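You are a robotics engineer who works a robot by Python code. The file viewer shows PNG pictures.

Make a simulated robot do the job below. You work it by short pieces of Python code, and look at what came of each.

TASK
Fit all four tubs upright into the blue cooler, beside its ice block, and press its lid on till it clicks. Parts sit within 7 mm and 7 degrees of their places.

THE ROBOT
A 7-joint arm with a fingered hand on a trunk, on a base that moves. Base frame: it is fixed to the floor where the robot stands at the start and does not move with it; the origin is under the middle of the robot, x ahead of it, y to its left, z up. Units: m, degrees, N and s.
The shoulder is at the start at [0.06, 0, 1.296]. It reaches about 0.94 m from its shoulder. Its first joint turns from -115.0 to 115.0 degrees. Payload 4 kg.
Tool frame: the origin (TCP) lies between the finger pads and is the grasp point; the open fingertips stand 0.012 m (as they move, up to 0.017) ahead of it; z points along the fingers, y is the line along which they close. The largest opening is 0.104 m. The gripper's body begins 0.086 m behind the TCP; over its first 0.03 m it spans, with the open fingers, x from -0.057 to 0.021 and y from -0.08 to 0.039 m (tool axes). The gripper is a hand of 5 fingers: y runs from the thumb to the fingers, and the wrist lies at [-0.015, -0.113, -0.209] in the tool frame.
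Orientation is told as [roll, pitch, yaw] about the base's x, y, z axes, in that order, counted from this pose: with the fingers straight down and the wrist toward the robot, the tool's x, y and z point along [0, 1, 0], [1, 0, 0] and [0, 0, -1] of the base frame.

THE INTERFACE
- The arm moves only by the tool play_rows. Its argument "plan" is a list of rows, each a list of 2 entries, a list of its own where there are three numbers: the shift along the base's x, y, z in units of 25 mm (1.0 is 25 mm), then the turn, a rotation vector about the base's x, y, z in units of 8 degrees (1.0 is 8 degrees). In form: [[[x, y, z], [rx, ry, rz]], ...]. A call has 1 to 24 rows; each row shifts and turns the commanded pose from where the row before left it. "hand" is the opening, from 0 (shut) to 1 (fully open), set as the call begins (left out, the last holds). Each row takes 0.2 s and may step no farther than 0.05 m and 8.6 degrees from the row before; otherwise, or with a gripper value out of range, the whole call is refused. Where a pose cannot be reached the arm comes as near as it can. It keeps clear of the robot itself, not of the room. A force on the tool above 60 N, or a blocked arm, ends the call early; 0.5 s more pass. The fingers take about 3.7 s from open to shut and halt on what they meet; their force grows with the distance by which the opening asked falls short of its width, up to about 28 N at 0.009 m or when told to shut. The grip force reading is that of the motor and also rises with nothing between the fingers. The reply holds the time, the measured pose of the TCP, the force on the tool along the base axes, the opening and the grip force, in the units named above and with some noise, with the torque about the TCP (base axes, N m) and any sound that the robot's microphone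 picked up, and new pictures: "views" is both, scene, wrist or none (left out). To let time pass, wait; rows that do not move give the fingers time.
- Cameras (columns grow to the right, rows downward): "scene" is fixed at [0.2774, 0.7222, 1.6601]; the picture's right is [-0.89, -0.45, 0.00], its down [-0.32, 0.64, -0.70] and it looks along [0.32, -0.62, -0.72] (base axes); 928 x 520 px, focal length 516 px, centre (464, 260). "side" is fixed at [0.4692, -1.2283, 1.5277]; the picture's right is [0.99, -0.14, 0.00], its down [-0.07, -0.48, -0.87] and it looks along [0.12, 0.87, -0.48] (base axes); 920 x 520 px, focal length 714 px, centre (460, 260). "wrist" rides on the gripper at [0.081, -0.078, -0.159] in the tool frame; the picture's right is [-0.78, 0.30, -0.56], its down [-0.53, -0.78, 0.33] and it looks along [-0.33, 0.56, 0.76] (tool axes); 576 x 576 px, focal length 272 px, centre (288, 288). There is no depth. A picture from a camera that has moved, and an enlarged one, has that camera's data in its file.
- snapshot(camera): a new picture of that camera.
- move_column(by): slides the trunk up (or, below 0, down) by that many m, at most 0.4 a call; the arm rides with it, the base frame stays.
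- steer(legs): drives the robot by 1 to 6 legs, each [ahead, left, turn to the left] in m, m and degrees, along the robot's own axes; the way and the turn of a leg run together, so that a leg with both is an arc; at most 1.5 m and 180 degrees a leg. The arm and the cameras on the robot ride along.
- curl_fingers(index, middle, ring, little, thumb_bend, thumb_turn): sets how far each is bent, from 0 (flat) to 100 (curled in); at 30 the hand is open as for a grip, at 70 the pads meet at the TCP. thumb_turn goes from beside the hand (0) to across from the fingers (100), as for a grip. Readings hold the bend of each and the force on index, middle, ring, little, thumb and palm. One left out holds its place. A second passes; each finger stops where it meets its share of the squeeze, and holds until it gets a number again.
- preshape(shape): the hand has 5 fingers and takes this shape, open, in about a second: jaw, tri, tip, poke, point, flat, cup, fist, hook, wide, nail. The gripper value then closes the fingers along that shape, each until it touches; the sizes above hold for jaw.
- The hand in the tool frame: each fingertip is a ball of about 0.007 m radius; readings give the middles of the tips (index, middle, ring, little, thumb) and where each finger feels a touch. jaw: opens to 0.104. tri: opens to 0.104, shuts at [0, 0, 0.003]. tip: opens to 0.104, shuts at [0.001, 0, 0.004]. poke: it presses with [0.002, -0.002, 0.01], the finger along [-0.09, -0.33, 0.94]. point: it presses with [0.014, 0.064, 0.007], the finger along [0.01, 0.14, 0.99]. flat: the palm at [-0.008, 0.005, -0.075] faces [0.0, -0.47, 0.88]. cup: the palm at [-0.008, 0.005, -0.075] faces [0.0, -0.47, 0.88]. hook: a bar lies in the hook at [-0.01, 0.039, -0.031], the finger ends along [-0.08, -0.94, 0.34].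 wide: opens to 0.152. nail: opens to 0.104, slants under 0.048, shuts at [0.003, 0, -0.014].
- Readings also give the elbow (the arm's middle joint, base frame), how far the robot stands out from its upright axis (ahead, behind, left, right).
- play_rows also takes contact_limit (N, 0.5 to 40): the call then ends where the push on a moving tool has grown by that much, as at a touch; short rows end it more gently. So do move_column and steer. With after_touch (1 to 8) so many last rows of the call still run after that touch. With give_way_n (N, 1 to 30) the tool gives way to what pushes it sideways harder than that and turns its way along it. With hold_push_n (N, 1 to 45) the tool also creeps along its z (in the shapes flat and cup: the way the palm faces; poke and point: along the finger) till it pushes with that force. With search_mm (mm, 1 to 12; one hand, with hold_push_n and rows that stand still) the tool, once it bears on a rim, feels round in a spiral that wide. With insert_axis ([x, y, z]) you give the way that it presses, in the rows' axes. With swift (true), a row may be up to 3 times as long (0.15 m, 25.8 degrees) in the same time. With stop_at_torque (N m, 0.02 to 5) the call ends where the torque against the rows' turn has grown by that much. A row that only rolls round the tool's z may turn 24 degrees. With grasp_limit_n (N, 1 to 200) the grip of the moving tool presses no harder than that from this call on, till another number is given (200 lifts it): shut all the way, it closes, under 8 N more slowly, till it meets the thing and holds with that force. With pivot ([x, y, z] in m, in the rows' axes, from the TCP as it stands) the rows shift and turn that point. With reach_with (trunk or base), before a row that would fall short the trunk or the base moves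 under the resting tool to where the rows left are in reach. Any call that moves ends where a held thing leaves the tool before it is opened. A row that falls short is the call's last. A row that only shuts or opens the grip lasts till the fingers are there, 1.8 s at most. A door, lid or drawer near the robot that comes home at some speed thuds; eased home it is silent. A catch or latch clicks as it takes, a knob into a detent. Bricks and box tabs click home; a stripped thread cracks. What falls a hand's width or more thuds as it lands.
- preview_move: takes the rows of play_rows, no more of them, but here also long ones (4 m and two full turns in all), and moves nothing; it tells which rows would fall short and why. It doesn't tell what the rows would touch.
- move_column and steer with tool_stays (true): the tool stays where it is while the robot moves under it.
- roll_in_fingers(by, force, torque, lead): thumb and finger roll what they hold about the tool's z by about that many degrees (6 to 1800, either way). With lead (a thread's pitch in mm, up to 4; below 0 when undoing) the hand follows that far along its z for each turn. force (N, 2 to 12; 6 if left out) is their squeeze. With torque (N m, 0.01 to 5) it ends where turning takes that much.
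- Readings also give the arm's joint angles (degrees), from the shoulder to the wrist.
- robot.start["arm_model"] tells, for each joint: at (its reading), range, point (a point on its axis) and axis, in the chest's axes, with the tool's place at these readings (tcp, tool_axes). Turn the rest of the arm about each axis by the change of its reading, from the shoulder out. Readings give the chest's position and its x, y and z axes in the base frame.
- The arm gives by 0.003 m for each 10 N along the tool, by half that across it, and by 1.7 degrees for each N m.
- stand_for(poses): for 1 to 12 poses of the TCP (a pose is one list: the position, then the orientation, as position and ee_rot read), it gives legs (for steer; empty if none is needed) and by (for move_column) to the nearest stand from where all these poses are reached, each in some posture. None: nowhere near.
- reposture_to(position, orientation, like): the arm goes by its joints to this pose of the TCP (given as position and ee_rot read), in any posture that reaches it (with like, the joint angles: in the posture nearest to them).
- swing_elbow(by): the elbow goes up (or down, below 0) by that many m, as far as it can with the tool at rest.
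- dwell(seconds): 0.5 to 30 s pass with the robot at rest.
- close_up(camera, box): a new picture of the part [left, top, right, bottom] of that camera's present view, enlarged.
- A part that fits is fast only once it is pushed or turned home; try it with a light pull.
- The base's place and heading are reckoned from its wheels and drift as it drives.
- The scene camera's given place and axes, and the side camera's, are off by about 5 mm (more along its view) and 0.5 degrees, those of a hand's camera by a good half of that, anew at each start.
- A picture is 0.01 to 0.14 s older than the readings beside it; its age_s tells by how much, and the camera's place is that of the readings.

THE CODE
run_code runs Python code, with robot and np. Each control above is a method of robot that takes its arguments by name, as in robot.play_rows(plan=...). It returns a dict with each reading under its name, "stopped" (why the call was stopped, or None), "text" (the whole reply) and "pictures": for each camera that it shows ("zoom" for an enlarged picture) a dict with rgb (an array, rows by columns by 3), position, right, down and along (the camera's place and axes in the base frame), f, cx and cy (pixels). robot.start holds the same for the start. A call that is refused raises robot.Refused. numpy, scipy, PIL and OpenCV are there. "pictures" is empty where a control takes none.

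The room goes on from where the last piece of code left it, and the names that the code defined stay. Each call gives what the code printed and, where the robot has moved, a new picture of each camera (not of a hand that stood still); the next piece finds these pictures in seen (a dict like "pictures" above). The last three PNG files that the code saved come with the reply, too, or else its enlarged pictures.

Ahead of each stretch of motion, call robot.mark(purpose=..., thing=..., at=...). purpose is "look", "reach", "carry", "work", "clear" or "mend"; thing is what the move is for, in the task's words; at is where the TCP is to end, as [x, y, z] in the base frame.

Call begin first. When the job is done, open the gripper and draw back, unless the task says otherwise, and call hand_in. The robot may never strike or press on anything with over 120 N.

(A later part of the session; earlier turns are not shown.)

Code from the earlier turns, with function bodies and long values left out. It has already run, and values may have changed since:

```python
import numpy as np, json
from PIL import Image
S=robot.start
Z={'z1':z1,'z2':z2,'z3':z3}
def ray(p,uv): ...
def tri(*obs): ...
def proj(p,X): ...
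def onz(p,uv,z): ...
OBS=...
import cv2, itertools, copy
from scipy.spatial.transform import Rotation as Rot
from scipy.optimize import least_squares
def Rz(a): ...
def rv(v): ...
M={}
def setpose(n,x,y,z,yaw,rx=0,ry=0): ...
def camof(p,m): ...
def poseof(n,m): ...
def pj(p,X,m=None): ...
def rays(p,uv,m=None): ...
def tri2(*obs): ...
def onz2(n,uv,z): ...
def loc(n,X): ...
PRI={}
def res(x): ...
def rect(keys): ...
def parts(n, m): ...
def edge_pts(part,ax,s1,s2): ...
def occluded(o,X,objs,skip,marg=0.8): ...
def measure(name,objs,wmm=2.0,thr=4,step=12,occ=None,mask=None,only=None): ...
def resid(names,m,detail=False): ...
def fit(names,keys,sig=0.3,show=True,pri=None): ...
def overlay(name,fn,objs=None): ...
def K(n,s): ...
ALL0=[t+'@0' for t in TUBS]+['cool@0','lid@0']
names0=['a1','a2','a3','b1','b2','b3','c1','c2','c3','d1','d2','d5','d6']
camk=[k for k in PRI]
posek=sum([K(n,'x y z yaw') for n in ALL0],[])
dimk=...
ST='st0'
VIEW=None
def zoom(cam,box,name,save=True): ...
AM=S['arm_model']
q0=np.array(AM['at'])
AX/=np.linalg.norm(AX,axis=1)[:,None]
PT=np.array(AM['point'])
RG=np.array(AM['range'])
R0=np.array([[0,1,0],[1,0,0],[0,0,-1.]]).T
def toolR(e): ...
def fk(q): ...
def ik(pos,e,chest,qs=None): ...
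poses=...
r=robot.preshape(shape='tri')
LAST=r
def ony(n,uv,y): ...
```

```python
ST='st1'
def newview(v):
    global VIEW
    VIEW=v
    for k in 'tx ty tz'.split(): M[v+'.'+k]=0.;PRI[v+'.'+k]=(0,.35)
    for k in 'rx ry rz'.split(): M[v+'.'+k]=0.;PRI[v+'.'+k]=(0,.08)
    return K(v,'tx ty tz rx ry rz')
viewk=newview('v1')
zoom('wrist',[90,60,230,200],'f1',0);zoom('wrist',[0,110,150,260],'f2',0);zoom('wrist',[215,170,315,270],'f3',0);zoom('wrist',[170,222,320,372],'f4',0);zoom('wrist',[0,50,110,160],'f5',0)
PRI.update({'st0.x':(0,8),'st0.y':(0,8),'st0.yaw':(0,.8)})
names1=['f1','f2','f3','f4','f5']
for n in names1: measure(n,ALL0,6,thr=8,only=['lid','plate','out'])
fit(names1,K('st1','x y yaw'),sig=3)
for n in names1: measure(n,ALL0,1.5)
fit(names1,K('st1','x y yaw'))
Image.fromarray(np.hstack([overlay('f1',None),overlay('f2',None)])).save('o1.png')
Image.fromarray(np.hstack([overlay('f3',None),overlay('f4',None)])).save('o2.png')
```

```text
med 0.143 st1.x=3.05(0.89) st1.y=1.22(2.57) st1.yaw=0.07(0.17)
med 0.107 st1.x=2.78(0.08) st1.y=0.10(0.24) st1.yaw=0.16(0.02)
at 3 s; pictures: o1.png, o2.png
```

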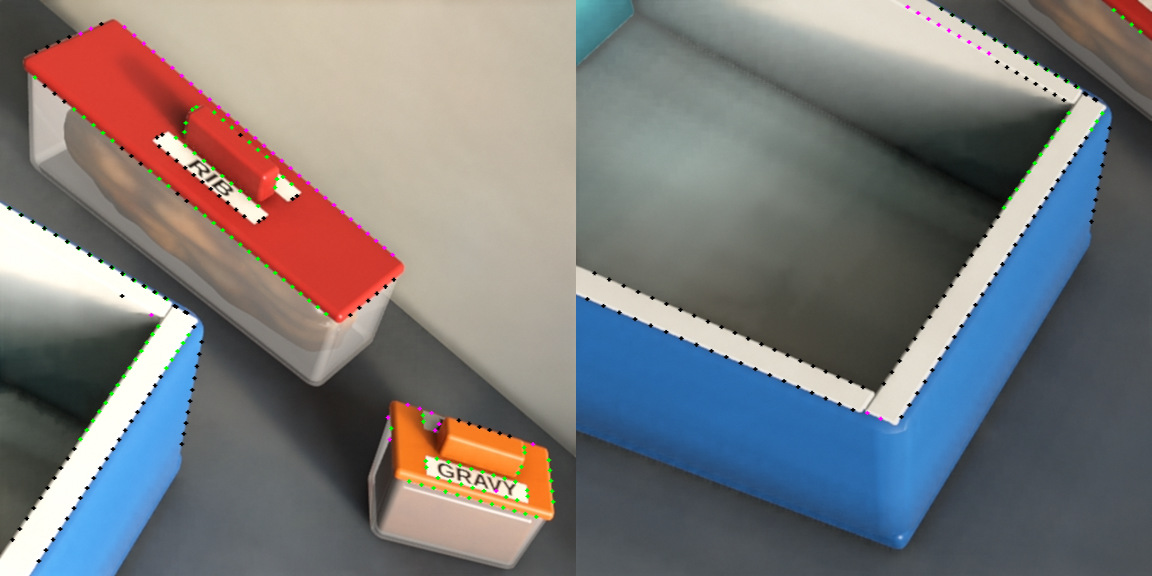

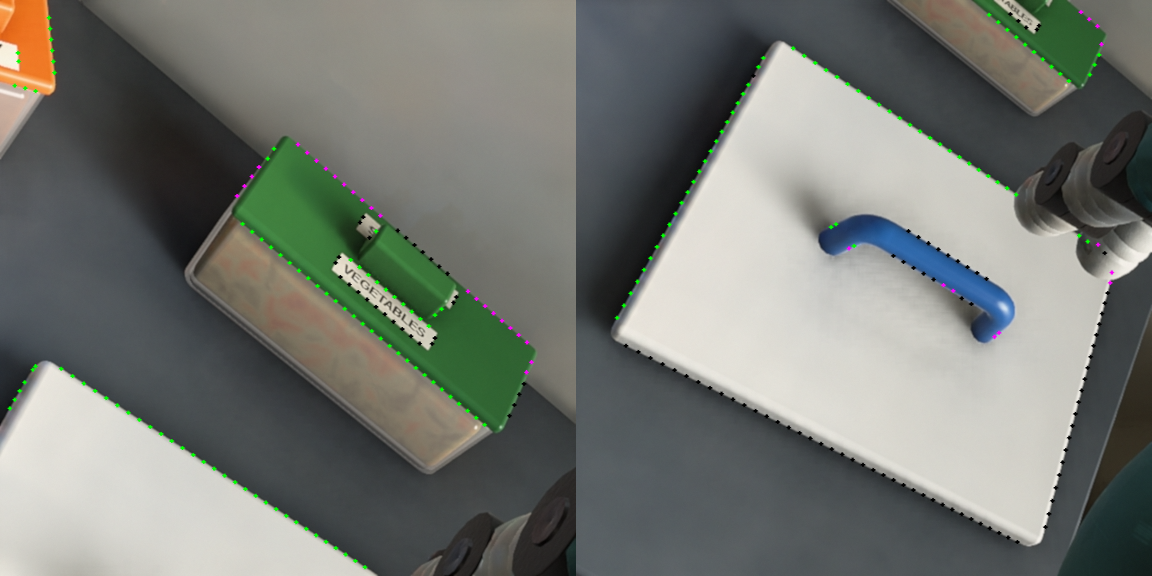

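```python
viewk+=newview('v0')
for n in names0:
    if Z[n]['cam']=='wrist':Z[n]['view']='v0'
PRI.update({'st1.x':(0,6),'st1.y':(0,6),'st1.yaw':(0,.6)})
for n in names0+names1: measure(n,ALL0,1.2)
fit(names0+names1,camk+posek+dimk+K('st1','x y yaw')+viewk)
for t in resid(['f1','f3'],M,True): print(t[:6],len(t[6]),np.median(t[6]).round(2))
```

```text
med 0.039 scene.tx=-0.59(2.33) scene.ty=0.80(1.89) scene.tz=2.93(3.93) scene.rx=0.23(0.04) scene.ry=0.15(0.07) scene.rz=-0.54(0.08) side.tx=-3.61(2.31) side.ty=0.22(1.99) side.tz=4.23(3.73) side.rx=-0.02(0.03) side.ry=-0.04(0.09) side.rz=-0.08(0.06) wrist.tx=0.96(1.41) wrist.ty=-0.62(1.38) wrist.tz=1.00(2.17) wrist.rx=0.05(0.08) wrist.ry=0.06(0.07) wrist.rz=-0.09(0.09) red@0.x=913.29(2.44) red@0.y=-50.53(2.10) red@0.z=852.60(2.10) red@0.yaw=88.46(0.12) green@0.x=897.55(2.37) green@0.y=-371.82(2.03) green@0.z=852.41(2.10) green@0.yaw=87.44(0.13) orange@0.x=866.44(2.29) orange@0.y=-197.50(1.96) orange@0.z=852.52(2.10) orange@0.yaw=121.80(0.17) yellow@0.x=702.42(2.36) yellow@0.y=512.25(3.07) yellow@0.z=852.77(2.15) yellow@0.yaw=20.00(0.19) cool@0.x=692.53(1.97) cool@0.y=-15.55(1.95) cool@0.z=891.28(2.03) cool@0.yaw=11.52(0.10) lid@0.x=716.55(1.98) lid@0.y=-398.41(1.89) lid@0.z=822.15(2.14) lid@0.yaw=2.92(0.10) red.a=70.70(0.24) red.b=27.41(0.11) green.a=63.30(0.22) green.b=23.60(0.10) orange.a=35.99(0.14) orange.b=19.83(0.10) yellow.a=44.51(0.18) yellow.b=33.64(0.15) tub.t=5.67(0.07) tub.la=22.97(0.09) tub.li=7.26(0.06) tub.lo=17.46(0.07) tub.ka=17.81(0.12) tub.kb=5.92(0.11) tub.kh=13.81(0.12) cool.A=75.15(0.26) cool.B=100.05(0.33) cool.w=8.57(0.10) cool.W=10.56(0.10) cool.dz=0.21(0.12) cool.iu=-24.35(0.16) cool.iv=45.18(0.20) cool.iz=-23.96(0.15) lid.a=86.76(0.29) lid.b=111.76(0.37) lid.t=12.83(0.19) lid.hr=6.69(0.05) lid.hh=31.35(0.19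) lid.hl=43.19(0.19) st1.x=0.72(1.07) st1.y=0.45(1.23) st1.yaw=0.15(0.11) v1.tx=0.00(0.35) v1.ty=0.00(0.35) v1.tz=0.02(0.29) v1.rx=-0.02(0.06) v1.ry=-0.08(0.06) v1.rz=0.00(0.08) v0.tx=0.04(0.35) v0.ty=-0.02(0.35) v0.tz=0.01(0.29) v0.rx=0.00(0.06) v0.ry=0.07(0.06) v0.rz=0.02(0.07)
('f1', 'red@0', 'lid', 0, -1, 1) 31 -0.24
('f1', 'red@0', 'lid', 0, 1, -1) 33 0.01
('f1', 'red@0', 'lid', 1, -1, -1) 6 0.09
('f1', 'red@0', 'lid', 1, 1, 1) 7 0.09
('f1', 'red@0', 'knob', 0, -1, 1) 7 0.16
('f1', 'red@0', 'knob', 1, 1, 1) 2 0.35
('f1', 'red@0', 'knob', 2, -1, -1) 2 -0.06
('f1', 'red@0', 'knob', 2, 1, 1) 2 0.06
('f1', 'red@0', 'lab1', 0, -1, 1) 10 0.16
('f1', 'red@0', 'lab1', 0, 1, 1) 11 0.1
('f1', 'red@0', 'lab1', 1, -1, 1) 2 0.07
('f1', 'red@0', 'lab1', 1, 1, 1) 2 0.06
('f1', 'red@0', 'lab2', 0, -1, 1) 2 0.27
('f1', 'red@0', 'lab2', 1, -1, 1) 2 0.01
('f1', 'orange@0', 'lid', 0, -1, 1) 4 -0.51
('f1', 'orange@0', 'lid', 0, 1, -1) 12 -0.18
('f1', 'orange@0', 'lid', 1, -1, 1) 5 0.17
('f1', 'orange@0', 'lid', 1, 1, -1) 2 0.44
('f1', 'orange@0', 'knob', 0, -1, 1) 6 -0.17
('f1', 'orange@0', 'knob', 1, -1, 1) 2 0.15
('f1', 'orange@0', 'knob', 2, -1, 1) 2 0.19
('f1', 'orange@0', 'knob', 2, 1, -1) 2 0.59
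('f1', 'orange@0', 'lab1', 0, -1, 1) 8 0.03
('f1', 'orange@0', 'lab1', 0, 1, 1) 8 0.1
('f1', 'orange@0', 'lab1', 1, -1, 1) 2 0.0
('f1', 'orange@0', 'lab1', 1, 1, 1) 2 0.14
('f1', 'orange@0', 'lab2', 1, 1, 1) 2 0.07
('f1', 'cool@0', 'in', 0, -1, 1) 24 -0.13
('f1', 'cool@0', 'in', 1, 1, 1) 3 -0.92
('f1', 'cool@0', 'wh', 0, -1, 1) 26 0.01
('f1', 'cool@0', 'wh', 1, 1, 1) 17 0.05
('f1', 'cool@0', 'out', 1, 1, 1) 17 0.03
('f1', 'cool@0', 'out', 2, 1, -1) 10 0.18
('f3', 'green@0', 'lid', 0, -1, 1) 18 -0.28
('f3', 'green@0', 'lid', 0, 1, -1) 28 -0.03
('f3', 'green@0', 'lid', 1, -1, 1) 4 0.08
('f3', 'green@0', 'lid', 1, 1, -1) 4 0.29
('f3', 'green@0', 'knob', 0, -1, 1) 7 0.83
('f3', 'green@0', 'knob', 2, -1, 1) 2 0.07
('f3', 'green@0', 'knob', 2, 1, -1) 2 0.0
('f3', 'green@0', 'lab1', 0, -1, 1) 10 0.08
('f3', 'green@0', 'lab1', 0, 1, 1) 10 0.02
('f3', 'green@0', 'lab1', 1, -1, 1) 2 -0.04
('f3', 'green@0', 'lab1', 1, 1, 1) 2 0.08
('f3', 'green@0', 'lab2', 1, -1, 1) 2 -0.05
('f3', 'green@0', 'lab2', 1, 1, 1) 2 0.09
('f3', 'orange@0', 'lid', 0, 1, -1) 3 -0.11
('f3', 'orange@0', 'lid', 1, -1, 1) 6 0.03
('f3', 'orange@0', 'lab1', 1, -1, 1) 2 -0.09
('f3', 'lid@0', 'plate', 0, 1, -1) 4 0.05
('f3', 'lid@0', 'plate', 1, 1, 1) 30 0.05
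('f3', 'lid@0', 'plate', 2, 1, 1) 2 -0.06
at 3 s; pictures: none, as the robot has not moved
```

```python
from scipy.interpolate import CubicSpline
from scipy.spatial.transform import Slerp
def w2r(X): return (np.array(X,float)-[M['st1.x'],M['st1.y'],0])@Rz(M['st1.yaw'])
def r2w(X): return Rz(M['st1.yaw'])@np.array(X,float)+[M['st1.x'],M['st1.y'],0]
def cur(r=None):
    r=r or LAST
    return r2w(np.array(r['position'])*1000),Rz(M['st1.yaw'])@toolR(r['ee_rot'])
def eul(R): return Rot.from_matrix(R@R0.T).as_euler('xyz',degrees=True)
def brief(r):
    p,R=cur(r)
    print('t',r['time_s'],'stop',r['stopped'],'world',p,eul(R),'F',r['force'],'T',r['ft_torque'],'open',r['opening'],'grip',r['grip_force'],'ff',r['finger forces'])
    ft=r['fingertips'];print('  tips',ft[0],ft[1],ft[4],'q',r['joint angles'],'chest',r['chest position'])
    ex={k:v for k,v in r.items() if k not in S.keys()}
    if ex: print('  ',ex)
def plan_path(wps,R1,n=None,vmax=36,wmax=6.5,rot=(0,1),blend=25):
    p0,Ra=cur();pts=np.array([p0]+[np.array(w,float) for w in wps])
    d=np.r_[0,np.cumsum(np.linalg.norm(np.diff(pts,axis=0),axis=1)+1e-6)];L=d[-1]
    # polyline with rounded corners
    dense=[pts[0]]
    for i in range(1,len(pts)-1):
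        a=pts[i-1]-pts[i];b=pts[i+1]-pts[i];la,lb=np.linalg.norm(a),np.linalg.norm(b)
        A=pts[i]+a/la*min(blend,la/2);B=pts[i]+b/lb*min(blend*2,lb/2)
        for t in np.linspace(0,1,12): dense.append((1-t)**2*A+2*t*(1-t)*pts[i]+t*t*B)
    dense=np.array(dense+[pts[-1]]);d=np.r_[0,np.cumsum(np.linalg.norm(np.diff(dense,axis=0),axis=1)+1e-9)];L=d[-1]
    w=Rot.from_matrix(R1@Ra.T).as_rotvec(degrees=True) if R1 is not None else np.zeros(3)
    for N in ([n] if n else range(2,25)):
        v=np.minimum(np.minimum(np.arange(N)+.6,N-np.arange(N)-.5)/3,1);s=np.r_[0,np.cumsum(v)]/v.sum()
        X=np.stack([np.interp(s*L,d,dense[:,k]) for k in range(3)],1)
        sr=np.clip((s-rot[0])/(rot[1]-rot[0]),0,1)
        dX=np.diff(X,axis=0);dW=np.diff(sr)[:,None]*w
        if np.linalg.norm(dX,axis=1).max()<=vmax and np.linalg.norm(dW,axis=1).max()<=wmax:break
    return [[(a/25).tolist(),(b/8).tolist()] for a,b in zip(dX,dW)]
ZR=[[0,0,0],[0,0,0]]
def play(plan,**kw):
    global LAST
    LAST=robot.play_rows(plan=plan,**kw);brief(LAST);return LAST
t,R=poseof('green@0',M)
pl=plan_path([t+[-25,0,85],t+[0,0,45]],toolR([0,0,M['green@0.yaw']-90]),n=16)
print(robot.preview_move(plan=pl)['text'])
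robot.mark(purpose='reach',thing='green vegetables tub',at=(w2r(t+[0,0,13])/1000).round(4).tolist())
play(pl,hand=0.27);
```

```text
every row is in reach
fingertips at the last pose, as now bent (base frame): [[0.954, -0.367, 0.893], [0.954, -0.385, 0.892], [0.888, -0.398, 0.948], [0.885, -0.41, 0.953], [0.837, -0.37, 0.894]]
t 7.0 stop None world [ 898.27 -372.47  895.6 ] [-0.   -0.2  -2.45] F [0.5, -0.2, -0.3] T [-0.01, 0.0, -0.02] open 0.027 grip 0.0 ff [0.0, 0.0, 0.0, 0.0, 0.1, 0.1]
  tips [0.009, 0.0214, 0.0038] [-0.009, 0.021, 0.0043] [-0.0002, -0.0223, 0.0032] q [41.6, 83.4, 6.4, 48.2, 42.7, 24.8, -75.5] chest [0.2463, -0.0026, 1.2967]
   {"joints allow a turn about the tool's z of": [100.0, -30.0]}
at 7 s; pictures: scene, wrist, side
```

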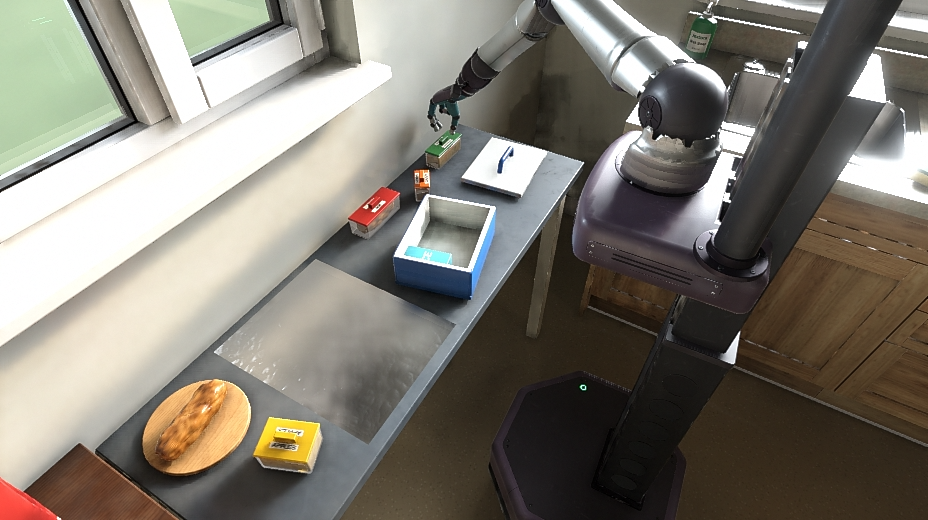

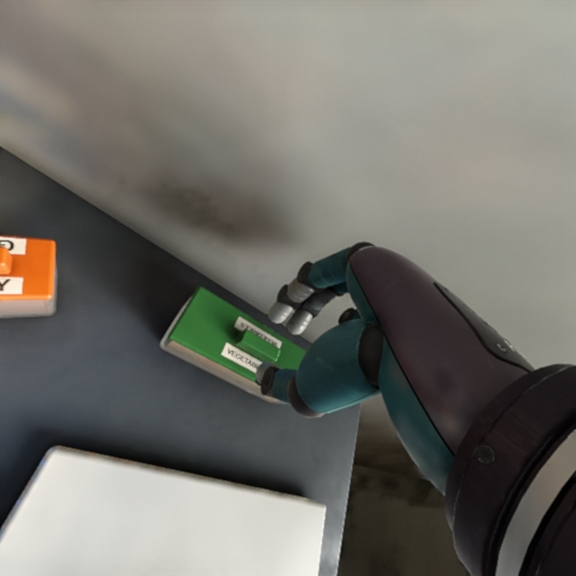

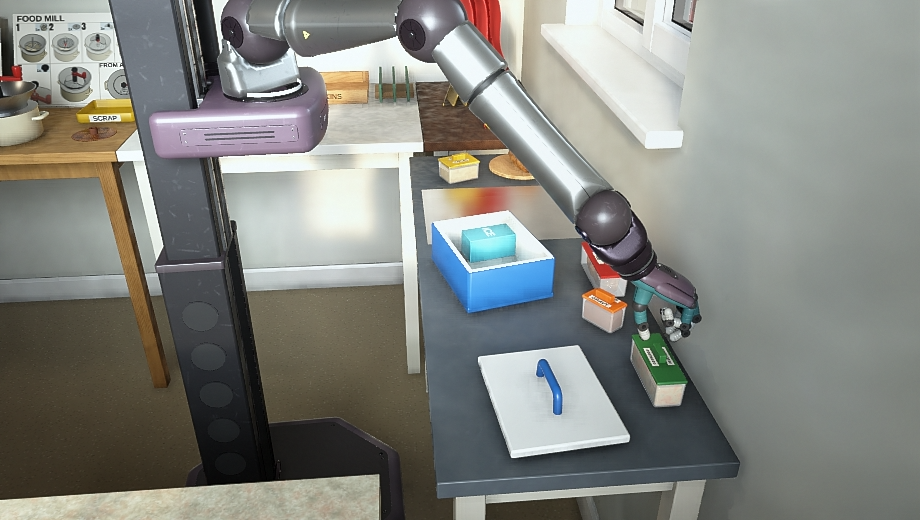

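```python
viewk+=newview('v2')
zoom('wrist',[155,265,325,435],'g1',0);zoom('wrist',[0,220,110,330],'g2',0);zoom('wrist',[0,246,330,576],'g3',0)
zoom('side',[590,280,743,366],'g4');zoom('scene',[370,88,524,174],'g5')
def handmask(name,r=None):
    # mask of the hand, from capsules in the tool frame
    r=r or LAST;p=Z[name];t,R=cur(r);ft=np.array(r['fingertips'])*1000
    caps=[(ft[0],ft[0]+[2,18,-22],11),(ft[0]+[2,18,-22],[12,40,-50],13),([12,40,-50],[10,25,-80],15),(ft[1],ft[1]+[0,20,-22],11),(ft[1]+[0,20,-22],[-10,40,-50],13),(ft[4],ft[4]+[0,-8,-22],11),(ft[4]+[0,-8,-22],[0,-33,-60],15),([0,-33,-55],[0,-30,-95],22),([-30,-8,-52],[-30,25,-30],22),([-15,15,-85],[-15,-50,-130],42),([-15,-50,-130],[-15,-113,-209],45)]
    m=np.zeros(p['rgb'].shape[:2],np.uint8);o,Rc=camof(p,M)
    for a,b,rad in caps:
        for f in np.linspace(0,1,12):
            X=t+R@(np.array(a)*(1-f)+np.array(b)*f);z=(X-o)@Rc[:,2]
            if z<75:continue
            c=pj(p,X);cv2.circle(m,(int(c[0]),int(c[1])),int(rad*p['f']/z),1,-1)
    p['mask']=m
names2=['g1','g2','g3']
for n in names2: handmask(n);measure(n,ALL0,3,thr=5)
NAMES=names0+names1+names2
fit(NAMES,camk+posek+K('st1','x y yaw')+viewk,sig=1,show=False)
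for n in names2: measure(n,ALL0,1.2)
fit(NAMES,camk+posek+dimk+K('st1','x y yaw')+viewk+['tub.r'])
Image.fromarray(np.hstack([overlay('g1',None),overlay('g3',None)])).save('o1.png')
```

```text
med 0.038 scene.tx=-2.32(2.05) scene.ty=2.84(1.67) scene.tz=-4.33(2.59) scene.rx=0.22(0.04) scene.ry=0.11(0.07) scene.rz=-0.58(0.07) side.tx=-1.13(2.08) side.ty=0.82(1.93) side.tz=-3.73(2.02) side.rx=-0.05(0.03) side.ry=-0.07(0.08) side.rz=-0.09(0.05) wrist.tx=1.09(1.41) wrist.ty=0.16(1.35) wrist.tz=0.42(2.11) wrist.rx=0.06(0.07) wrist.ry=0.08(0.06) wrist.rz=-0.16(0.07) red@0.x=917.35(1.79) red@0.y=-49.05(1.93) red@0.z=850.09(1.87) red@0.yaw=88.51(0.11) green@0.x=901.78(1.74) green@0.y=-372.70(1.88) green@0.z=849.91(1.86) green@0.yaw=87.45(0.11) orange@0.x=870.22(1.73) orange@0.y=-197.13(1.86) orange@0.z=849.99(1.86) orange@0.yaw=121.76(0.14) yellow@0.x=704.48(2.07) yellow@0.y=517.73(2.08) yellow@0.z=850.07(1.92) yellow@0.yaw=20.05(0.18) cool@0.x=694.86(1.70) cool@0.y=-14.00(1.79) cool@0.z=889.02(1.85) cool@0.yaw=11.57(0.09) lid@0.x=719.32(1.66) lid@0.y=-399.58(1.75) lid@0.z=819.42(1.87) lid@0.yaw=2.97(0.09) red.a=71.63(0.13) red.b=28.05(0.10) green.a=64.19(0.12) green.b=24.13(0.08) orange.a=36.70(0.09) orange.b=20.10(0.07) yellow.a=45.17(0.13) yellow.b=34.22(0.12) tub.t=6.02(0.08) tub.la=23.15(0.05) tub.li=7.38(0.04) tub.lo=17.61(0.04) tub.ka=17.96(0.10) tub.kb=5.92(0.10) tub.kh=13.85(0.11) cool.A=75.71(0.13) cool.B=100.75(0.15) cool.w=8.63(0.09) cool.W=10.65(0.09) cool.dz=0.24(0.12) cool.iu=-24.54(0.14) cool.iv=45.48(0.14) cool.iz=-24.18(0.13) lid.a=87.39(0.13) lid.b=112.57(0.16) lid.t=12.93(0.18) lid.hr=6.74(0.05) lid.hh=31.60(0.16) lid.hl=43.51(0.14) st1.x=2.24(0.80) st1.y=0.95(1.06) st1.yaw=0.10(0.08) v1.tx=0.23(0.33) v1.ty=0.10(0.33) v1.tz=-0.01(0.27) v1.rx=0.00(0.05) v1.ry=-0.12(0.05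) v1.rz=0.02(0.05) v0.tx=-0.00(0.35) v0.ty=-0.04(0.35) v0.tz=0.03(0.29) v0.rx=0.04(0.05) v0.ry=0.06(0.05) v0.rz=-0.00(0.07) v2.tx=-0.22(0.33) v2.ty=-0.09(0.33) v2.tz=0.00(0.31) v2.rx=-0.07(0.06) v2.ry=0.05(0.07) v2.rz=0.02(0.06) tub.r=2.89(0.15)
at 7 s; pictures: g4.png, g5.png, o1.png
```

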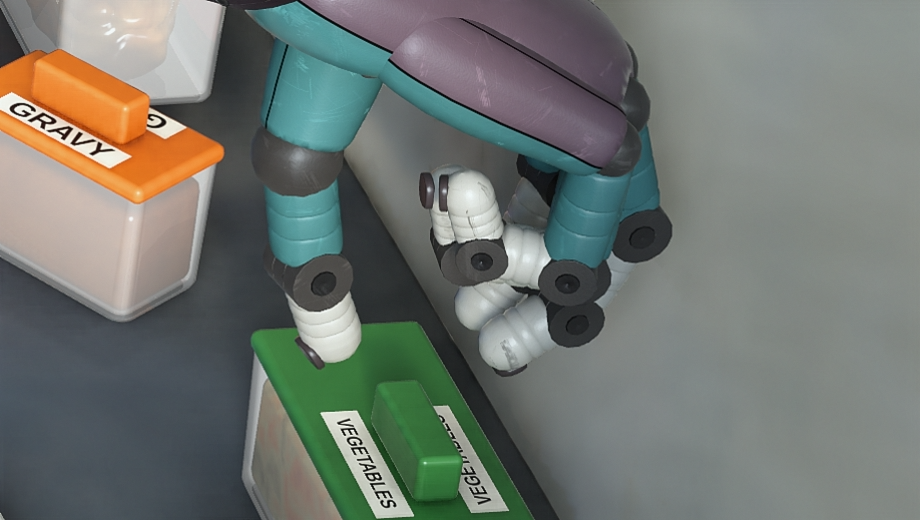

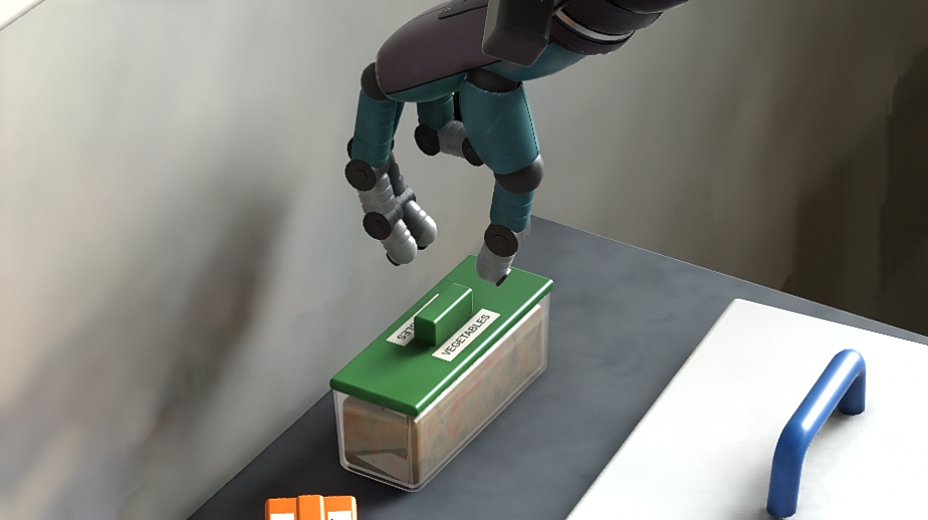

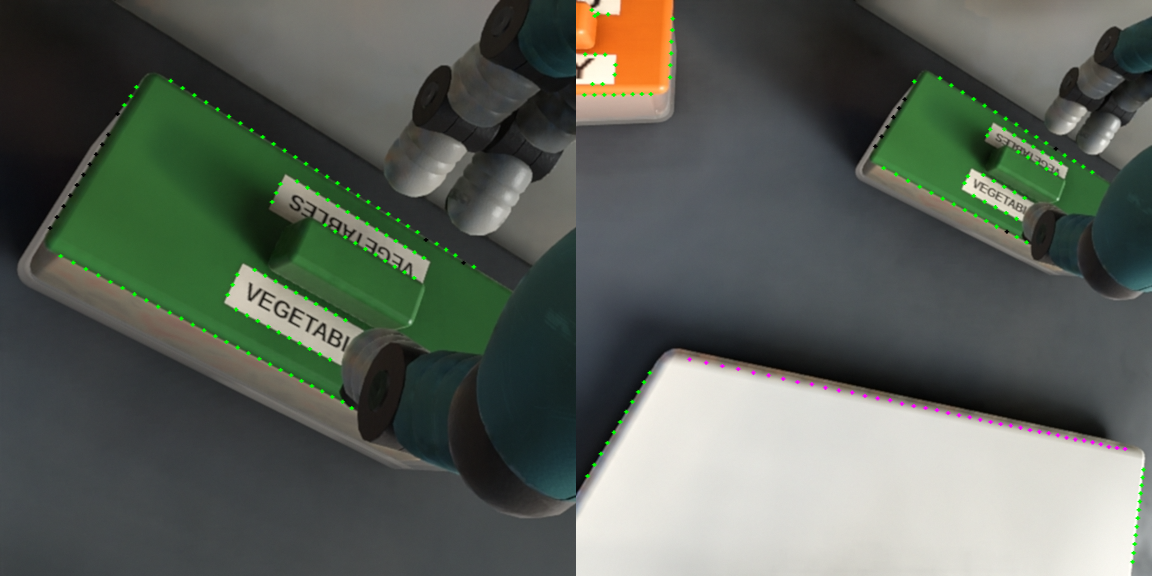

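```python
t,R=cur();ft=np.array(LAST['fingertips'])*1000
for n in ['g4','g5','g1']: print(n,pj(Z[n],t+ft[[0,1,4]]@R.T).ravel())
def intool(n,uv,x):
    t,R=cur();o,d=rays(Z[n],uv);o=(o-t)@R;d=d@R;return (o+d*((x-o[0])/d[:,0])[:,None]).squeeze()
print('mid tip',intool('g4',(505,345),-9),'DIP',intool('g4',(577,325),-17),'PIP',intool('g4',(642,238),-18))
print('idx tip',intool('g5',(401,249),9),'DIP',intool('g5',(376,226),17),'PIP',intool('g5',(360,175),19))
print('idx DIP',(tri2(('g5',(376,226)),('g1',(430,103)))[0]-t)@R,'PIP',(tri2(('g5',(360,175)),('g1',(501,32)))[0]-t)@R)
print('th tip',intool('g4',(334,337),0),'IP',intool('g4',(323,284),-9),intool('g5',(501,240),9),'MCP',intool('g4',(297,152),0))
print('ring PIP',intool('g4',(575,275),-36),'little PIP',intool('g4',(567,284),-50))
for nm,ob in [('thumb',[('g4',(334,337)),('g5',(493,264))]),('mid',[('g4',(505,345)),('g5',(422,232))]),('idx',[('g4',(480,305)),('g5',(401,249))])]:
    X,e=tri2(*ob);print(nm,(X-t)@R,e)
def inobj(n,uv,obj,ax,val):
    t,R=poseof(obj,M);o,d=rays(Z[n],uv);o=(o-t)@R;d=d@R;return (o+d*((val-o[ax])/d[:,ax])[:,None]).squeeze()
print('ice foot',inobj('d1',[(320,357),(440,337),(565,316)],'cool@0',1,M['cool.iv']))
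print('floor',inobj('d2',[(400,218),(600,257)],'cool@0',1,-M['cool.B']))
print('green foot',inobj('c3',[(450,496),(550,490)],'green@0',0,-M['green.a']+2),inobj('c3',[(606,362),(579,478)],'green@0',0,-M['green.a']+3))
print('yellow foot',inobj('c2',[(400,331),(500,312)],'yellow@0',1,-M['yellow.b']+2))
print('table',tri2(*OBS['tab+-']),tri2(('scene0',(584,162)),('side0',(437,484))),tri2(('z2',(842,175)),('scene0',(316,259))))
print('cooler foot',inobj('d4',[(330,434),(760,352)],'cool@0',1,-M['cool.B']-10))
```

```text
g4 [494.86 305.71 517.79 347.47 342.29 333.59]
g5 [396.02 246.26 417.26 229.61 487.49 262.09]
g1 [421.54 152.2  481.92 194.73 389.63 357.34]
mid tip [-9.   17.49  3.29] DIP [-17.    31.74  -7.52] PIP [-18.    44.02 -33.79]
idx tip [ 9.   18.71  4.4 ] DIP [17.   26.78 -9.24] PIP [ 19.    33.11 -34.37]
idx DIP [16.79 26.04 -8.79] PIP [ 18.77  32.4  -33.62]
th tip [ -0.   -24.28   4.27] IP [ -9.   -33.   -18.87] [  9.   -35.03 -17.04] MCP [  0.   -41.03 -53.09]
ring PIP [-36.    19.52 -36.47] little PIP [-50.    11.07 -43.91]
thumb [ -0.88 -24.74   3.7 ] [0.11 0.11]
mid [-8.05 17.88  4.04] [0.07 0.07]
idx [ 9.92 17.94  3.84] [0.2 0.2]
ice foot [[-18.01  45.48 -72.63]
 [ 25.86  45.48 -72.88]
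 [ 72.38  45.48 -73.08]]
floor [[  54.09 -100.75  -74.91]
 [ -31.15 -100.75  -74.97]]
green foot [[-62.19  12.6  -49.04]
 [-62.19 -13.63 -49.12]] [[-61.19 -22.39  -9.19]
 [-61.19 -21.23 -46.61]]
yellow foot [[-23.14 -32.22 -49.36]
 [ 26.34 -32.22 -50.09]]
table (array([ 955.29, -557.75,  798.07]), array([0.05, 0.05])) (array([ 531.82, -540.79,  798.55]), array([0.46, 0.46])) (array([965.04, 131.39, 799.4 ]), array([0.86, 0.86]))
cooler foot [[ -72.42 -110.75  -85.71]
 [  73.29 -110.75  -86.21]]
at 7 s; pictures: none, as the robot has not moved
```

```python
print(LAST['bend'])
TIPOBS=[]  # (picture, reading, finger, pixel)
for n,i,uv in [('g4',4,(334,337)),('g5',4,(493,264)),('g4',1,(505,345)),('g5',1,(422,232)),('g4',0,(480,305)),('g5',0,(401,249)),('g1',0,(416,165)),('g1',1,(479,204))]:
    TIPOBS.append((n,LAST,i,uv))
print('outline',intool('g4',(672,235),-15),intool('g4',(650,105),-27),intool('g4',(637,60),-10),intool('g5',(360,78),8))
LAST=robot.curl_fingers(index=72,middle=72,thumb_bend=46);brief(LAST);print(LAST['bend'],LAST['shape'])
viewk+=newview('v3')
zoom('wrist',[215,290,330,405],'h1');zoom('side',[590,280,743,366],'h2');zoom('scene',[370,88,524,174],'h3');
t,R=cur();ft=np.array(LAST['fingertips'])*1000
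for n in ['h1','h2','h3']: print(n,pj(Z[n],t+ft[[0,1,4]]@R.T).ravel())
```

```text
[59.0, 60.0, 95.0, 96.0, 60.0, 100.0]
outline [-15.    53.25 -32.1 ] [-27.    35.09 -79.13] [-10.    38.13 -81.41] [  8.    38.35 -75.51]
t 8.8 stop None world [ 899.41 -373.04  896.2 ] [-0.  -0.2 -2.5] F [0.1, -0.4, -0.3] T [-0.01, -0.02, 0.01] open 0.0266 grip 0.2 ff [0.0, 0.1, 0.1, 0.0, 0.1, 0.1]
  tips [0.0048, 0.0028, 0.0012] [-0.0109, 0.0025, 0.0] [-0.0029, -0.0386, 0.0028] q [41.6, 83.2, 6.6, 48.5, 42.7, 24.6, -75.6] chest [0.2463, -0.0026, 1.2967]
   {'mean force': [0.02, -0.22, -0.01]}
[72.0, 72.0, 95.0, 96.0, 58.0, 100.0] fingers
h1 [318.06 217.08 406.76 269.13 256.58 529.3 ]
h2 [432.46 309.62 452.84 340.98 284.2  340.93]
h3 [435.61 246.7  453.82 228.95 521.72 266.95]
at 9 s; pictures: scene, wrist, side, h1.png, h2.png, h3.png
```

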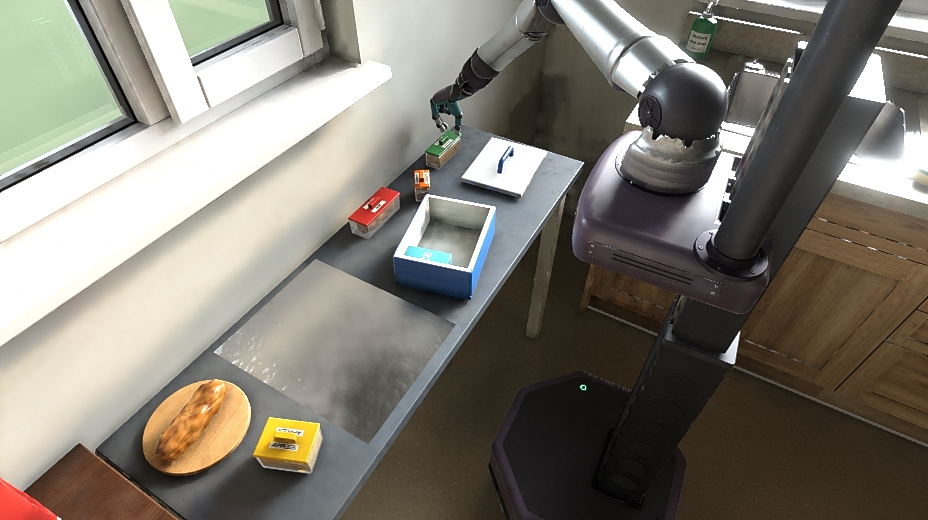

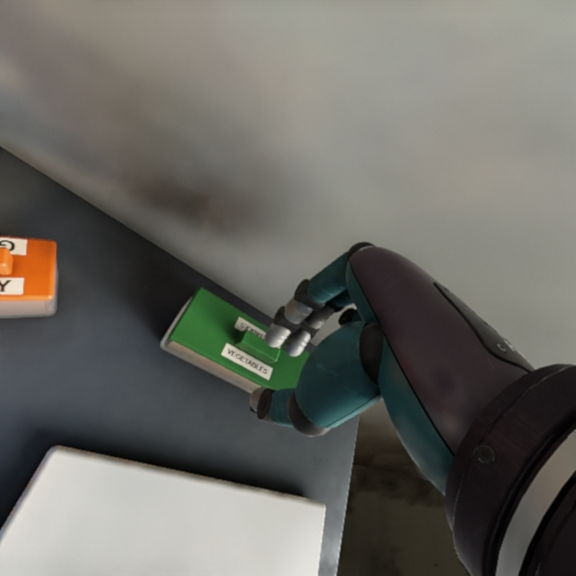

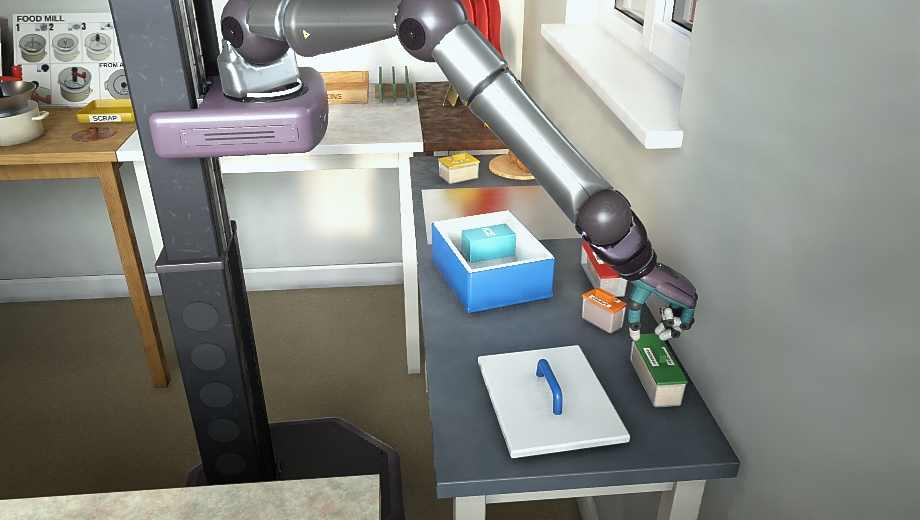

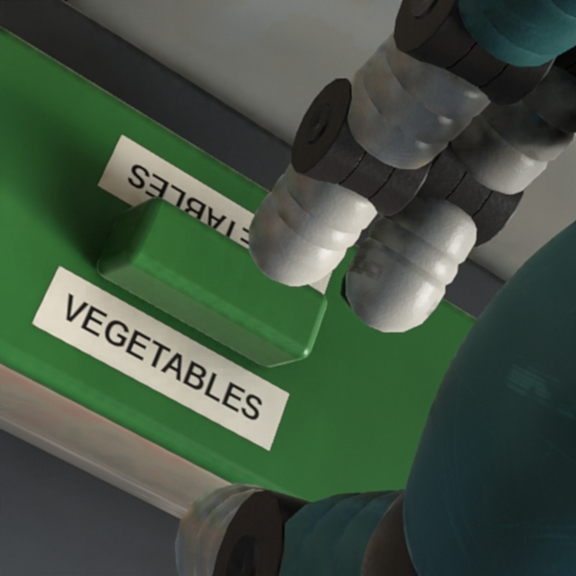

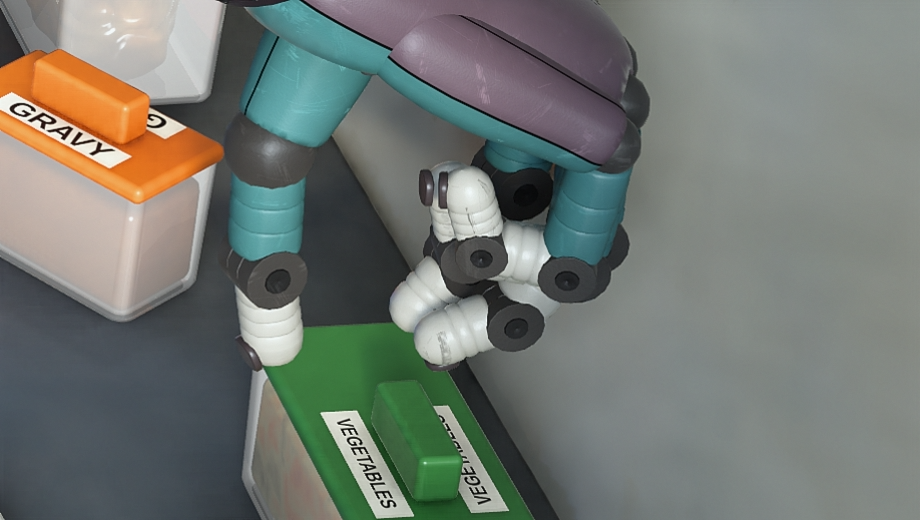

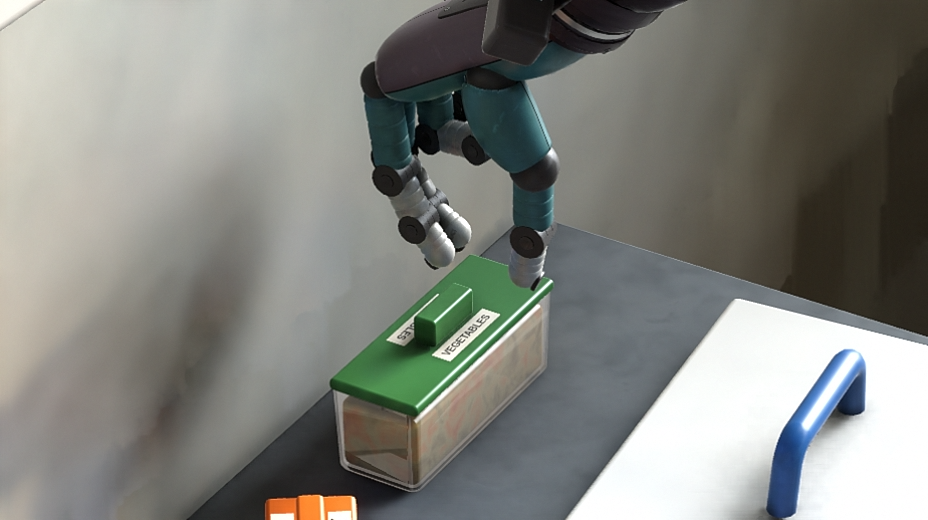

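```python
TIPOBS=[t+('v2',) for t in TIPOBS]
for n,i,uv in [('h1',0,(298,238)),('h1',1,(394,283)),('h2',0,(415,307)),('h2',1,(441,340)),('h2',4,(276,340)),('h3',0,(439,251)),('h3',1,(456,232)),('h3',4,(526,269))]:
    TIPOBS.append((n,LAST,i,uv,'v3'))
def toolview(r,v,m):
    Q=Rz(m['st1.yaw']);t=Q@np.array(r['position'])*1000+[m['st1.x'],m['st1.y'],0]
    if '_R' not in r: r['_R']=toolR(r['ee_rot'])
    R=Q@r['_R'];o=t+R@[81,-78,-159];V=rv([m[v+'.rx'],m[v+'.ry'],m[v+'.rz']])
    return o+[m[v+'.tx'],m[v+'.ty'],m[v+'.tz']]+V@(t-o),V@R
def tipres(m):
    out=[]
    for n,r,i,uv,v in TIPOBS:
        t,R=toolview(r,v,m);X=t+R@np.array(r['fingertips'][i])*1000;o,d=rays(Z[n],uv,m);d=d[0];e=X-o;out.append(e-d*(e@d))
    return np.array(out)
def fit(names,keys,sig=0.3,show=True,pri=None,tips=False):
    pri={**PRI,**(pri or {})};pk=[k for k in keys if k in pri]
    def f(x):
        m=dict(M);m.update(zip(keys,x));r=resid(names,m)/sig
        r=np.sign(r)*np.sqrt(np.log1p((r/.6)**2))*.6
        return np.concatenate([r,[(m[k]-pri[k][0])/pri[k][1] for k in pk],tipres(m).ravel()/0.8 if tips else []])
    s=least_squares(f,np.array([M[k] for k in keys],float),max_nfev=14,ftol=1e-4)
    M.update(zip(keys,s.x.tolist()))
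    sd=np.sqrt(np.diag(np.linalg.pinv(s.jac.T@s.jac)))
    if show: print('med',np.median(abs(resid(names,M))).round(3),' '.join(f'{k}={M[k]:.2f}({e:.2f})' for k,e in zip(keys,sd) if k[0]!='v' or k.startswith(VIEW+'.')))
handmask('h1');measure('h1',ALL0,1.2);NAMES.append('h1')
M['tub.r']=2.7
fit(NAMES,camk+posek+dimk+K('st1','x y yaw')+viewk,tips=True)
print(tipres(M).T)
for n,r in [('a3',S),('g1',TIPOBS[0][1]),('h1',LAST)]:
    R=toolR(r['ee_rot']);print((Z[n]['position']-np.array(r['position']))@R*1000,Z[n]['along']@R*100,Z[n]['right']@R*100)
print([Z[n]['position']*1000 for n in ['g1','g2','g3','h1']])
print(cur()[0],toolview(LAST,'v3',M)[0],toolview(TIPOBS[0][1],'v2',M)[0])
```

```text
med 0.038 scene.tx=-4.19(1.63) scene.ty=1.22(1.04) scene.tz=-2.37(1.69) scene.rx=0.22(0.03) scene.ry=0.11(0.07) scene.rz=-0.56(0.07) side.tx=1.34(1.50) side.ty=0.95(0.84) side.tz=-3.73(1.42) side.rx=-0.05(0.03) side.ry=-0.06(0.08) side.rz=-0.09(0.05) wrist.tx=2.69(0.33) wrist.ty=-1.61(0.32) wrist.tz=2.38(0.48) wrist.rx=0.07(0.07) wrist.ry=0.09(0.06) wrist.rz=-0.15(0.07) red@0.x=919.92(0.91) red@0.y=-50.13(1.14) red@0.z=850.30(0.40) red@0.yaw=88.50(0.11) green@0.x=904.31(0.83) green@0.y=-373.61(1.06) green@0.z=850.11(0.38) green@0.yaw=87.43(0.11) orange@0.x=872.79(0.80) orange@0.y=-198.14(1.04) orange@0.z=850.19(0.38) orange@0.yaw=121.75(0.14) yellow@0.x=707.24(1.36) yellow@0.y=516.39(1.35) yellow@0.z=850.22(0.52) yellow@0.yaw=20.04(0.18) cool@0.x=697.53(0.77) cool@0.y=-15.08(0.93) cool@0.z=889.20(0.38) cool@0.yaw=11.56(0.09) lid@0.x=721.93(0.69) lid@0.y=-400.45(0.87) lid@0.z=819.64(0.40) lid@0.yaw=2.96(0.09) red.a=71.52(0.11) red.b=27.97(0.08) green.a=64.08(0.10) green.b=24.08(0.06) orange.a=36.62(0.08) orange.b=20.06(0.06) yellow.a=45.10(0.12) yellow.b=34.15(0.11) tub.t=5.95(0.06) tub.la=23.14(0.04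) tub.li=7.38(0.04) tub.lo=17.60(0.04) tub.ka=17.96(0.09) tub.kb=5.92(0.10) tub.kh=13.86(0.11) cool.A=75.68(0.12) cool.B=100.70(0.14) cool.w=8.62(0.09) cool.W=10.64(0.09) cool.dz=0.24(0.12) cool.iu=-24.52(0.14) cool.iv=45.47(0.14) cool.iz=-24.16(0.13) lid.a=87.35(0.12) lid.b=112.50(0.15) lid.t=12.93(0.18) lid.hr=6.73(0.05) lid.hh=31.58(0.16) lid.hl=43.49(0.14) st1.x=1.93(0.77) st1.y=0.71(1.05) st1.yaw=0.13(0.08) v3.tx=0.16(0.29) v3.ty=0.04(0.29) v3.tz=-0.03(0.29) v3.rx=-0.01(0.07) v3.ry=-0.02(0.07) v3.rz=0.04(0.07)
[[-1.   -0.03 -0.13 -0.21  0.42 -0.09  0.26 -0.51  1.02 -0.11  1.52  0.26 -0.55  0.18 -0.42  0.23]
 [ 0.95  0.19 -0.27 -0.03 -0.22 -0.04  0.48  0.42 -0.55 -0.29 -0.79 -0.06  0.22 -0.27 -0.29  0.34]
 [ 0.64 -0.29 -0.45 -0.12 -0.01 -0.02 -0.08 -0.53  0.74  0.12 -0.04  0.1  -0.05  0.54  0.08 -0.31]]
[  80.73  -76.76 -158.9 ] [-33.52  55.61  76.05] [-77.62  29.45 -55.75]
[  82.35  -77.26 -159.77] [-33.35  55.51  76.19] [-77.62  29.7  -55.62]
[  83.1   -78.59 -160.58] [-33.45  55.56  76.12] [-77.65  29.53 -55.67]
[array([ 822.6, -289.4, 1055.1]), array([ 822.6, -289.4, 1055.1]), array([ 822.6, -289.4, 1055.1]), array([ 821.2, -289. , 1056.5])]
[ 899.28 -372.87  896.2 ] [ 899.55 -372.79  896.21] [ 898.84 -372.79  895.71]
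at 9 s; pictures: none, as the robot has not moved
```

```python
VR={'v0':S,'v2':TIPOBS[0][1],'v3':LAST,'v1':{'position':[0.53605,-0.3456,1.0933],'ee_rot':[0.1,0.05,0.1]}}
Rm=Rot.from_matrix([toolR(VR[Z[n]['view']]['ee_rot']).T@Z[n]['_R'] for n in ['a3','f1','g1','h1']]).mean().as_matrix()
def rebase(p):
    r=VR[p['view']];R=toolR(r['ee_rot']);p['position']=np.array(r['position'])+R@[.081,-.078,-.159];p['_R']=R@Rm
for n in NAMES:
    if Z[n]['cam']=='wrist':rebase(Z[n])
_nv=newview
def newview(v):
    VR[v]=LAST;return _nv(v)
def zoom(cam,box,name,save=True):
    r=robot.close_up(camera=cam,box=[int(round(b)) for b in box])
    p=dict(r['pictures']['zoom'],cam=cam,st=ST,view=VIEW)
    if cam=='wrist':rebase(p)
    if save: Image.fromarray(p['rgb']).save(name+'.png')
    Z[name]=p
    return p
fit(NAMES,camk+posek+dimk+K('st1','x y yaw')+viewk,tips=True,sig=1.5,show=False)
fit(NAMES,camk+posek+dimk+K('st1','x y yaw')+viewk,tips=True)
print(tipres(M).T)
print(cur()[0],toolview(LAST,'v3',M)[0],toolview(TIPOBS[0][1],'v2',M)[0])
print('sill wall',tri2(('e1',(500,246)),('e2',(474,123))),tri2(('e1',(466,215)),('e2',(428,147))))
print('DIP',intool('h2',(516,328),-18),'PIP edge',intool('h2',(629,245),-15),'IP',intool('h2',(278,281),-11),intool('h2',(276,340),-3),'MCP edge',intool('h2',(637,60),-10),intool('h3',(360,78),8))
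```

```text
med 0.038 scene.tx=-6.38(1.63) scene.ty=2.44(1.04) scene.tz=-5.57(1.70) scene.rx=0.22(0.03) scene.ry=0.17(0.07) scene.rz=-0.53(0.07) side.tx=0.18(1.50) side.ty=-0.06(0.85) side.tz=-4.58(1.43) side.rx=-0.04(0.03) side.ry=-0.03(0.08) side.rz=-0.03(0.05) wrist.tx=1.69(0.33) wrist.ty=-3.22(0.32) wrist.tz=1.07(0.49) wrist.rx=-0.02(0.07) wrist.ry=0.15(0.06) wrist.rz=-0.07(0.07) red@0.x=920.24(0.91) red@0.y=-48.52(1.14) red@0.z=850.44(0.40) red@0.yaw=88.45(0.11) green@0.x=904.27(0.83) green@0.y=-372.59(1.06) green@0.z=850.25(0.38) green@0.yaw=87.38(0.11) orange@0.x=872.90(0.80) orange@0.y=-196.75(1.05) orange@0.z=850.35(0.38) orange@0.yaw=121.66(0.14) yellow@0.x=707.78(1.36) yellow@0.y=519.21(1.35) yellow@0.z=850.59(0.52) yellow@0.yaw=19.97(0.18) cool@0.x=697.57(0.77) cool@0.y=-13.09(0.93) cool@0.z=889.50(0.38) cool@0.yaw=11.50(0.09) lid@0.x=721.56(0.69) lid@0.y=-399.28(0.87) lid@0.z=819.77(0.40) lid@0.yaw=2.90(0.09) red.a=71.64(0.11) red.b=28.00(0.08) green.a=64.20(0.10) green.b=24.10(0.06) orange.a=36.67(0.08) orange.b=20.08(0.06) yellow.a=45.14(0.12) yellow.b=34.19(0.11) tub.t=5.96(0.06) tub.la=23.17(0.04) tub.li=7.39(0.04) tub.lo=17.62(0.04) tub.ka=17.97(0.09) tub.kb=5.93(0.10) tub.kh=13.88(0.11) cool.A=75.77(0.12) cool.B=100.87(0.14) cool.w=8.65(0.09) cool.W=10.69(0.09) cool.dz=0.25(0.12) cool.iu=-24.60(0.14) cool.iv=45.53(0.14) cool.iz=-24.21(0.13) lid.a=87.50(0.12) lid.b=112.75(0.15) lid.t=12.91(0.18) lid.hr=6.75(0.05) lid.hh=31.71(0.16) lid.hl=43.59(0.14) st1.x=1.29(0.77) st1.y=0.50(1.05) st1.yaw=0.20(0.08) v3.tx=0.01(0.29) v3.ty=0.24(0.29) v3.tz=0.15(0.29) v3.rx=0.01(0.07) v3.ry=0.00(0.07) v3.rz=0.04(0.07)
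[[-0.63  0.27  0.17  0.12  0.68  0.18  0.58 -0.12  0.75 -0.37  1.14 -0.1  -0.85 -0.08 -0.65 -0.  ]
 [ 0.83  0.24 -0.3   0.06 -0.26  0.03  0.53  0.53 -0.52 -0.3  -0.64  0.09  0.3  -0.28 -0.27  0.32]
 [ 0.71 -0.14 -0.28  0.01  0.13  0.11  0.08 -0.37  0.6   0.01 -0.1   0.05 -0.12  0.33 -0.14 -0.47]]
[ 899.12 -371.91  896.2 ] [ 899.19 -371.58  896.33] [ 899.17 -371.79  895.99]
sill wall (array([ 980.84, -176.23, 1150.62]), array([0.17, 0.17])) (array([ 982.56, -150.08, 1151.12]), array([0.44, 0.44]))
DIP [-18.    18.51  -7.79] PIP edge [-15.    45.75 -29.15] IP [-11.   -42.63 -21.55] [ -3.   -37.74   2.45] MCP edge [-10.    41.41 -80.89] [  8.    40.95 -75.78]
at 9 s; pictures: none, as the robot has not moved
```

```python
t,R=poseof('green@0',M)
Rg=toolR([0,6.5,M['green@0.yaw']-90]);yh=Rz(M['green@0.yaw']-90)[:,0]
g=t+[0,0,9.6]-Rg@[-2.8,-10.4,1.8]
print(g)
pl=plan_path([g+3*yh+[0,0,17],g+0.8*yh],Rg,n=7,rot=(0,.55),blend=6)
robot.mark(purpose='reach',thing='green vegetables tub',at=(w2r(g)/1000).round(4).tolist())
play(pl,contact_limit=5,grasp_limit_n=15)
def tipsin(obj):
    t,R=cur();print('tips in',obj,loc(obj,t+np.array(LAST['fingertips'])[[0,1,4]]@R.T*1000).ravel())
tipsin('green@0')
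viewk+=newview('v4')
zoom('wrist',[160,255,330,425],'i1');zoom('side',[590,300,743,386],'i2');
handmask('i1');measure('i1',['green@0'],2);fit(['i1'],K('v4','tx ty tz rx ry rz'))
```

```text
[ 914.92 -370.28  860.46]
t 11.2 stop None world [ 914.91 -367.06  860.3 ] [-0.2  6.6 -2.7] F [0.7, -0.4, 0.0] T [0.0, 0.03, 0.02] open 0.0266 grip 0.0 ff [0.3, 0.0, 0.0, 0.0, 0.0, 0.1]
  tips [0.0048, 0.0028, 0.0012] [-0.0109, 0.0025, 0.0] [-0.0029, -0.0386, 0.0028] q [34.7, 93.2, -5.6, 30.6, 37.5, 34.5, -57.6] chest [0.2466, -0.0025, 1.2967]
   {"joints allow a turn about the tool's z of": [80.0, -10.0]}
tips in green@0 [ 10.81 -13.02   8.52  -4.89 -12.84   9.8    3.15  28.3   11.71]
med 0.043 v4.tx=-0.00(0.22) v4.ty=-0.98(0.23) v4.tz=0.38(0.30) v4.rx=-0.18(0.07) v4.ry=-0.01(0.07) v4.rz=-0.02(0.07)
at 11 s; pictures: scene, wrist, side, i1.png, i2.png
```

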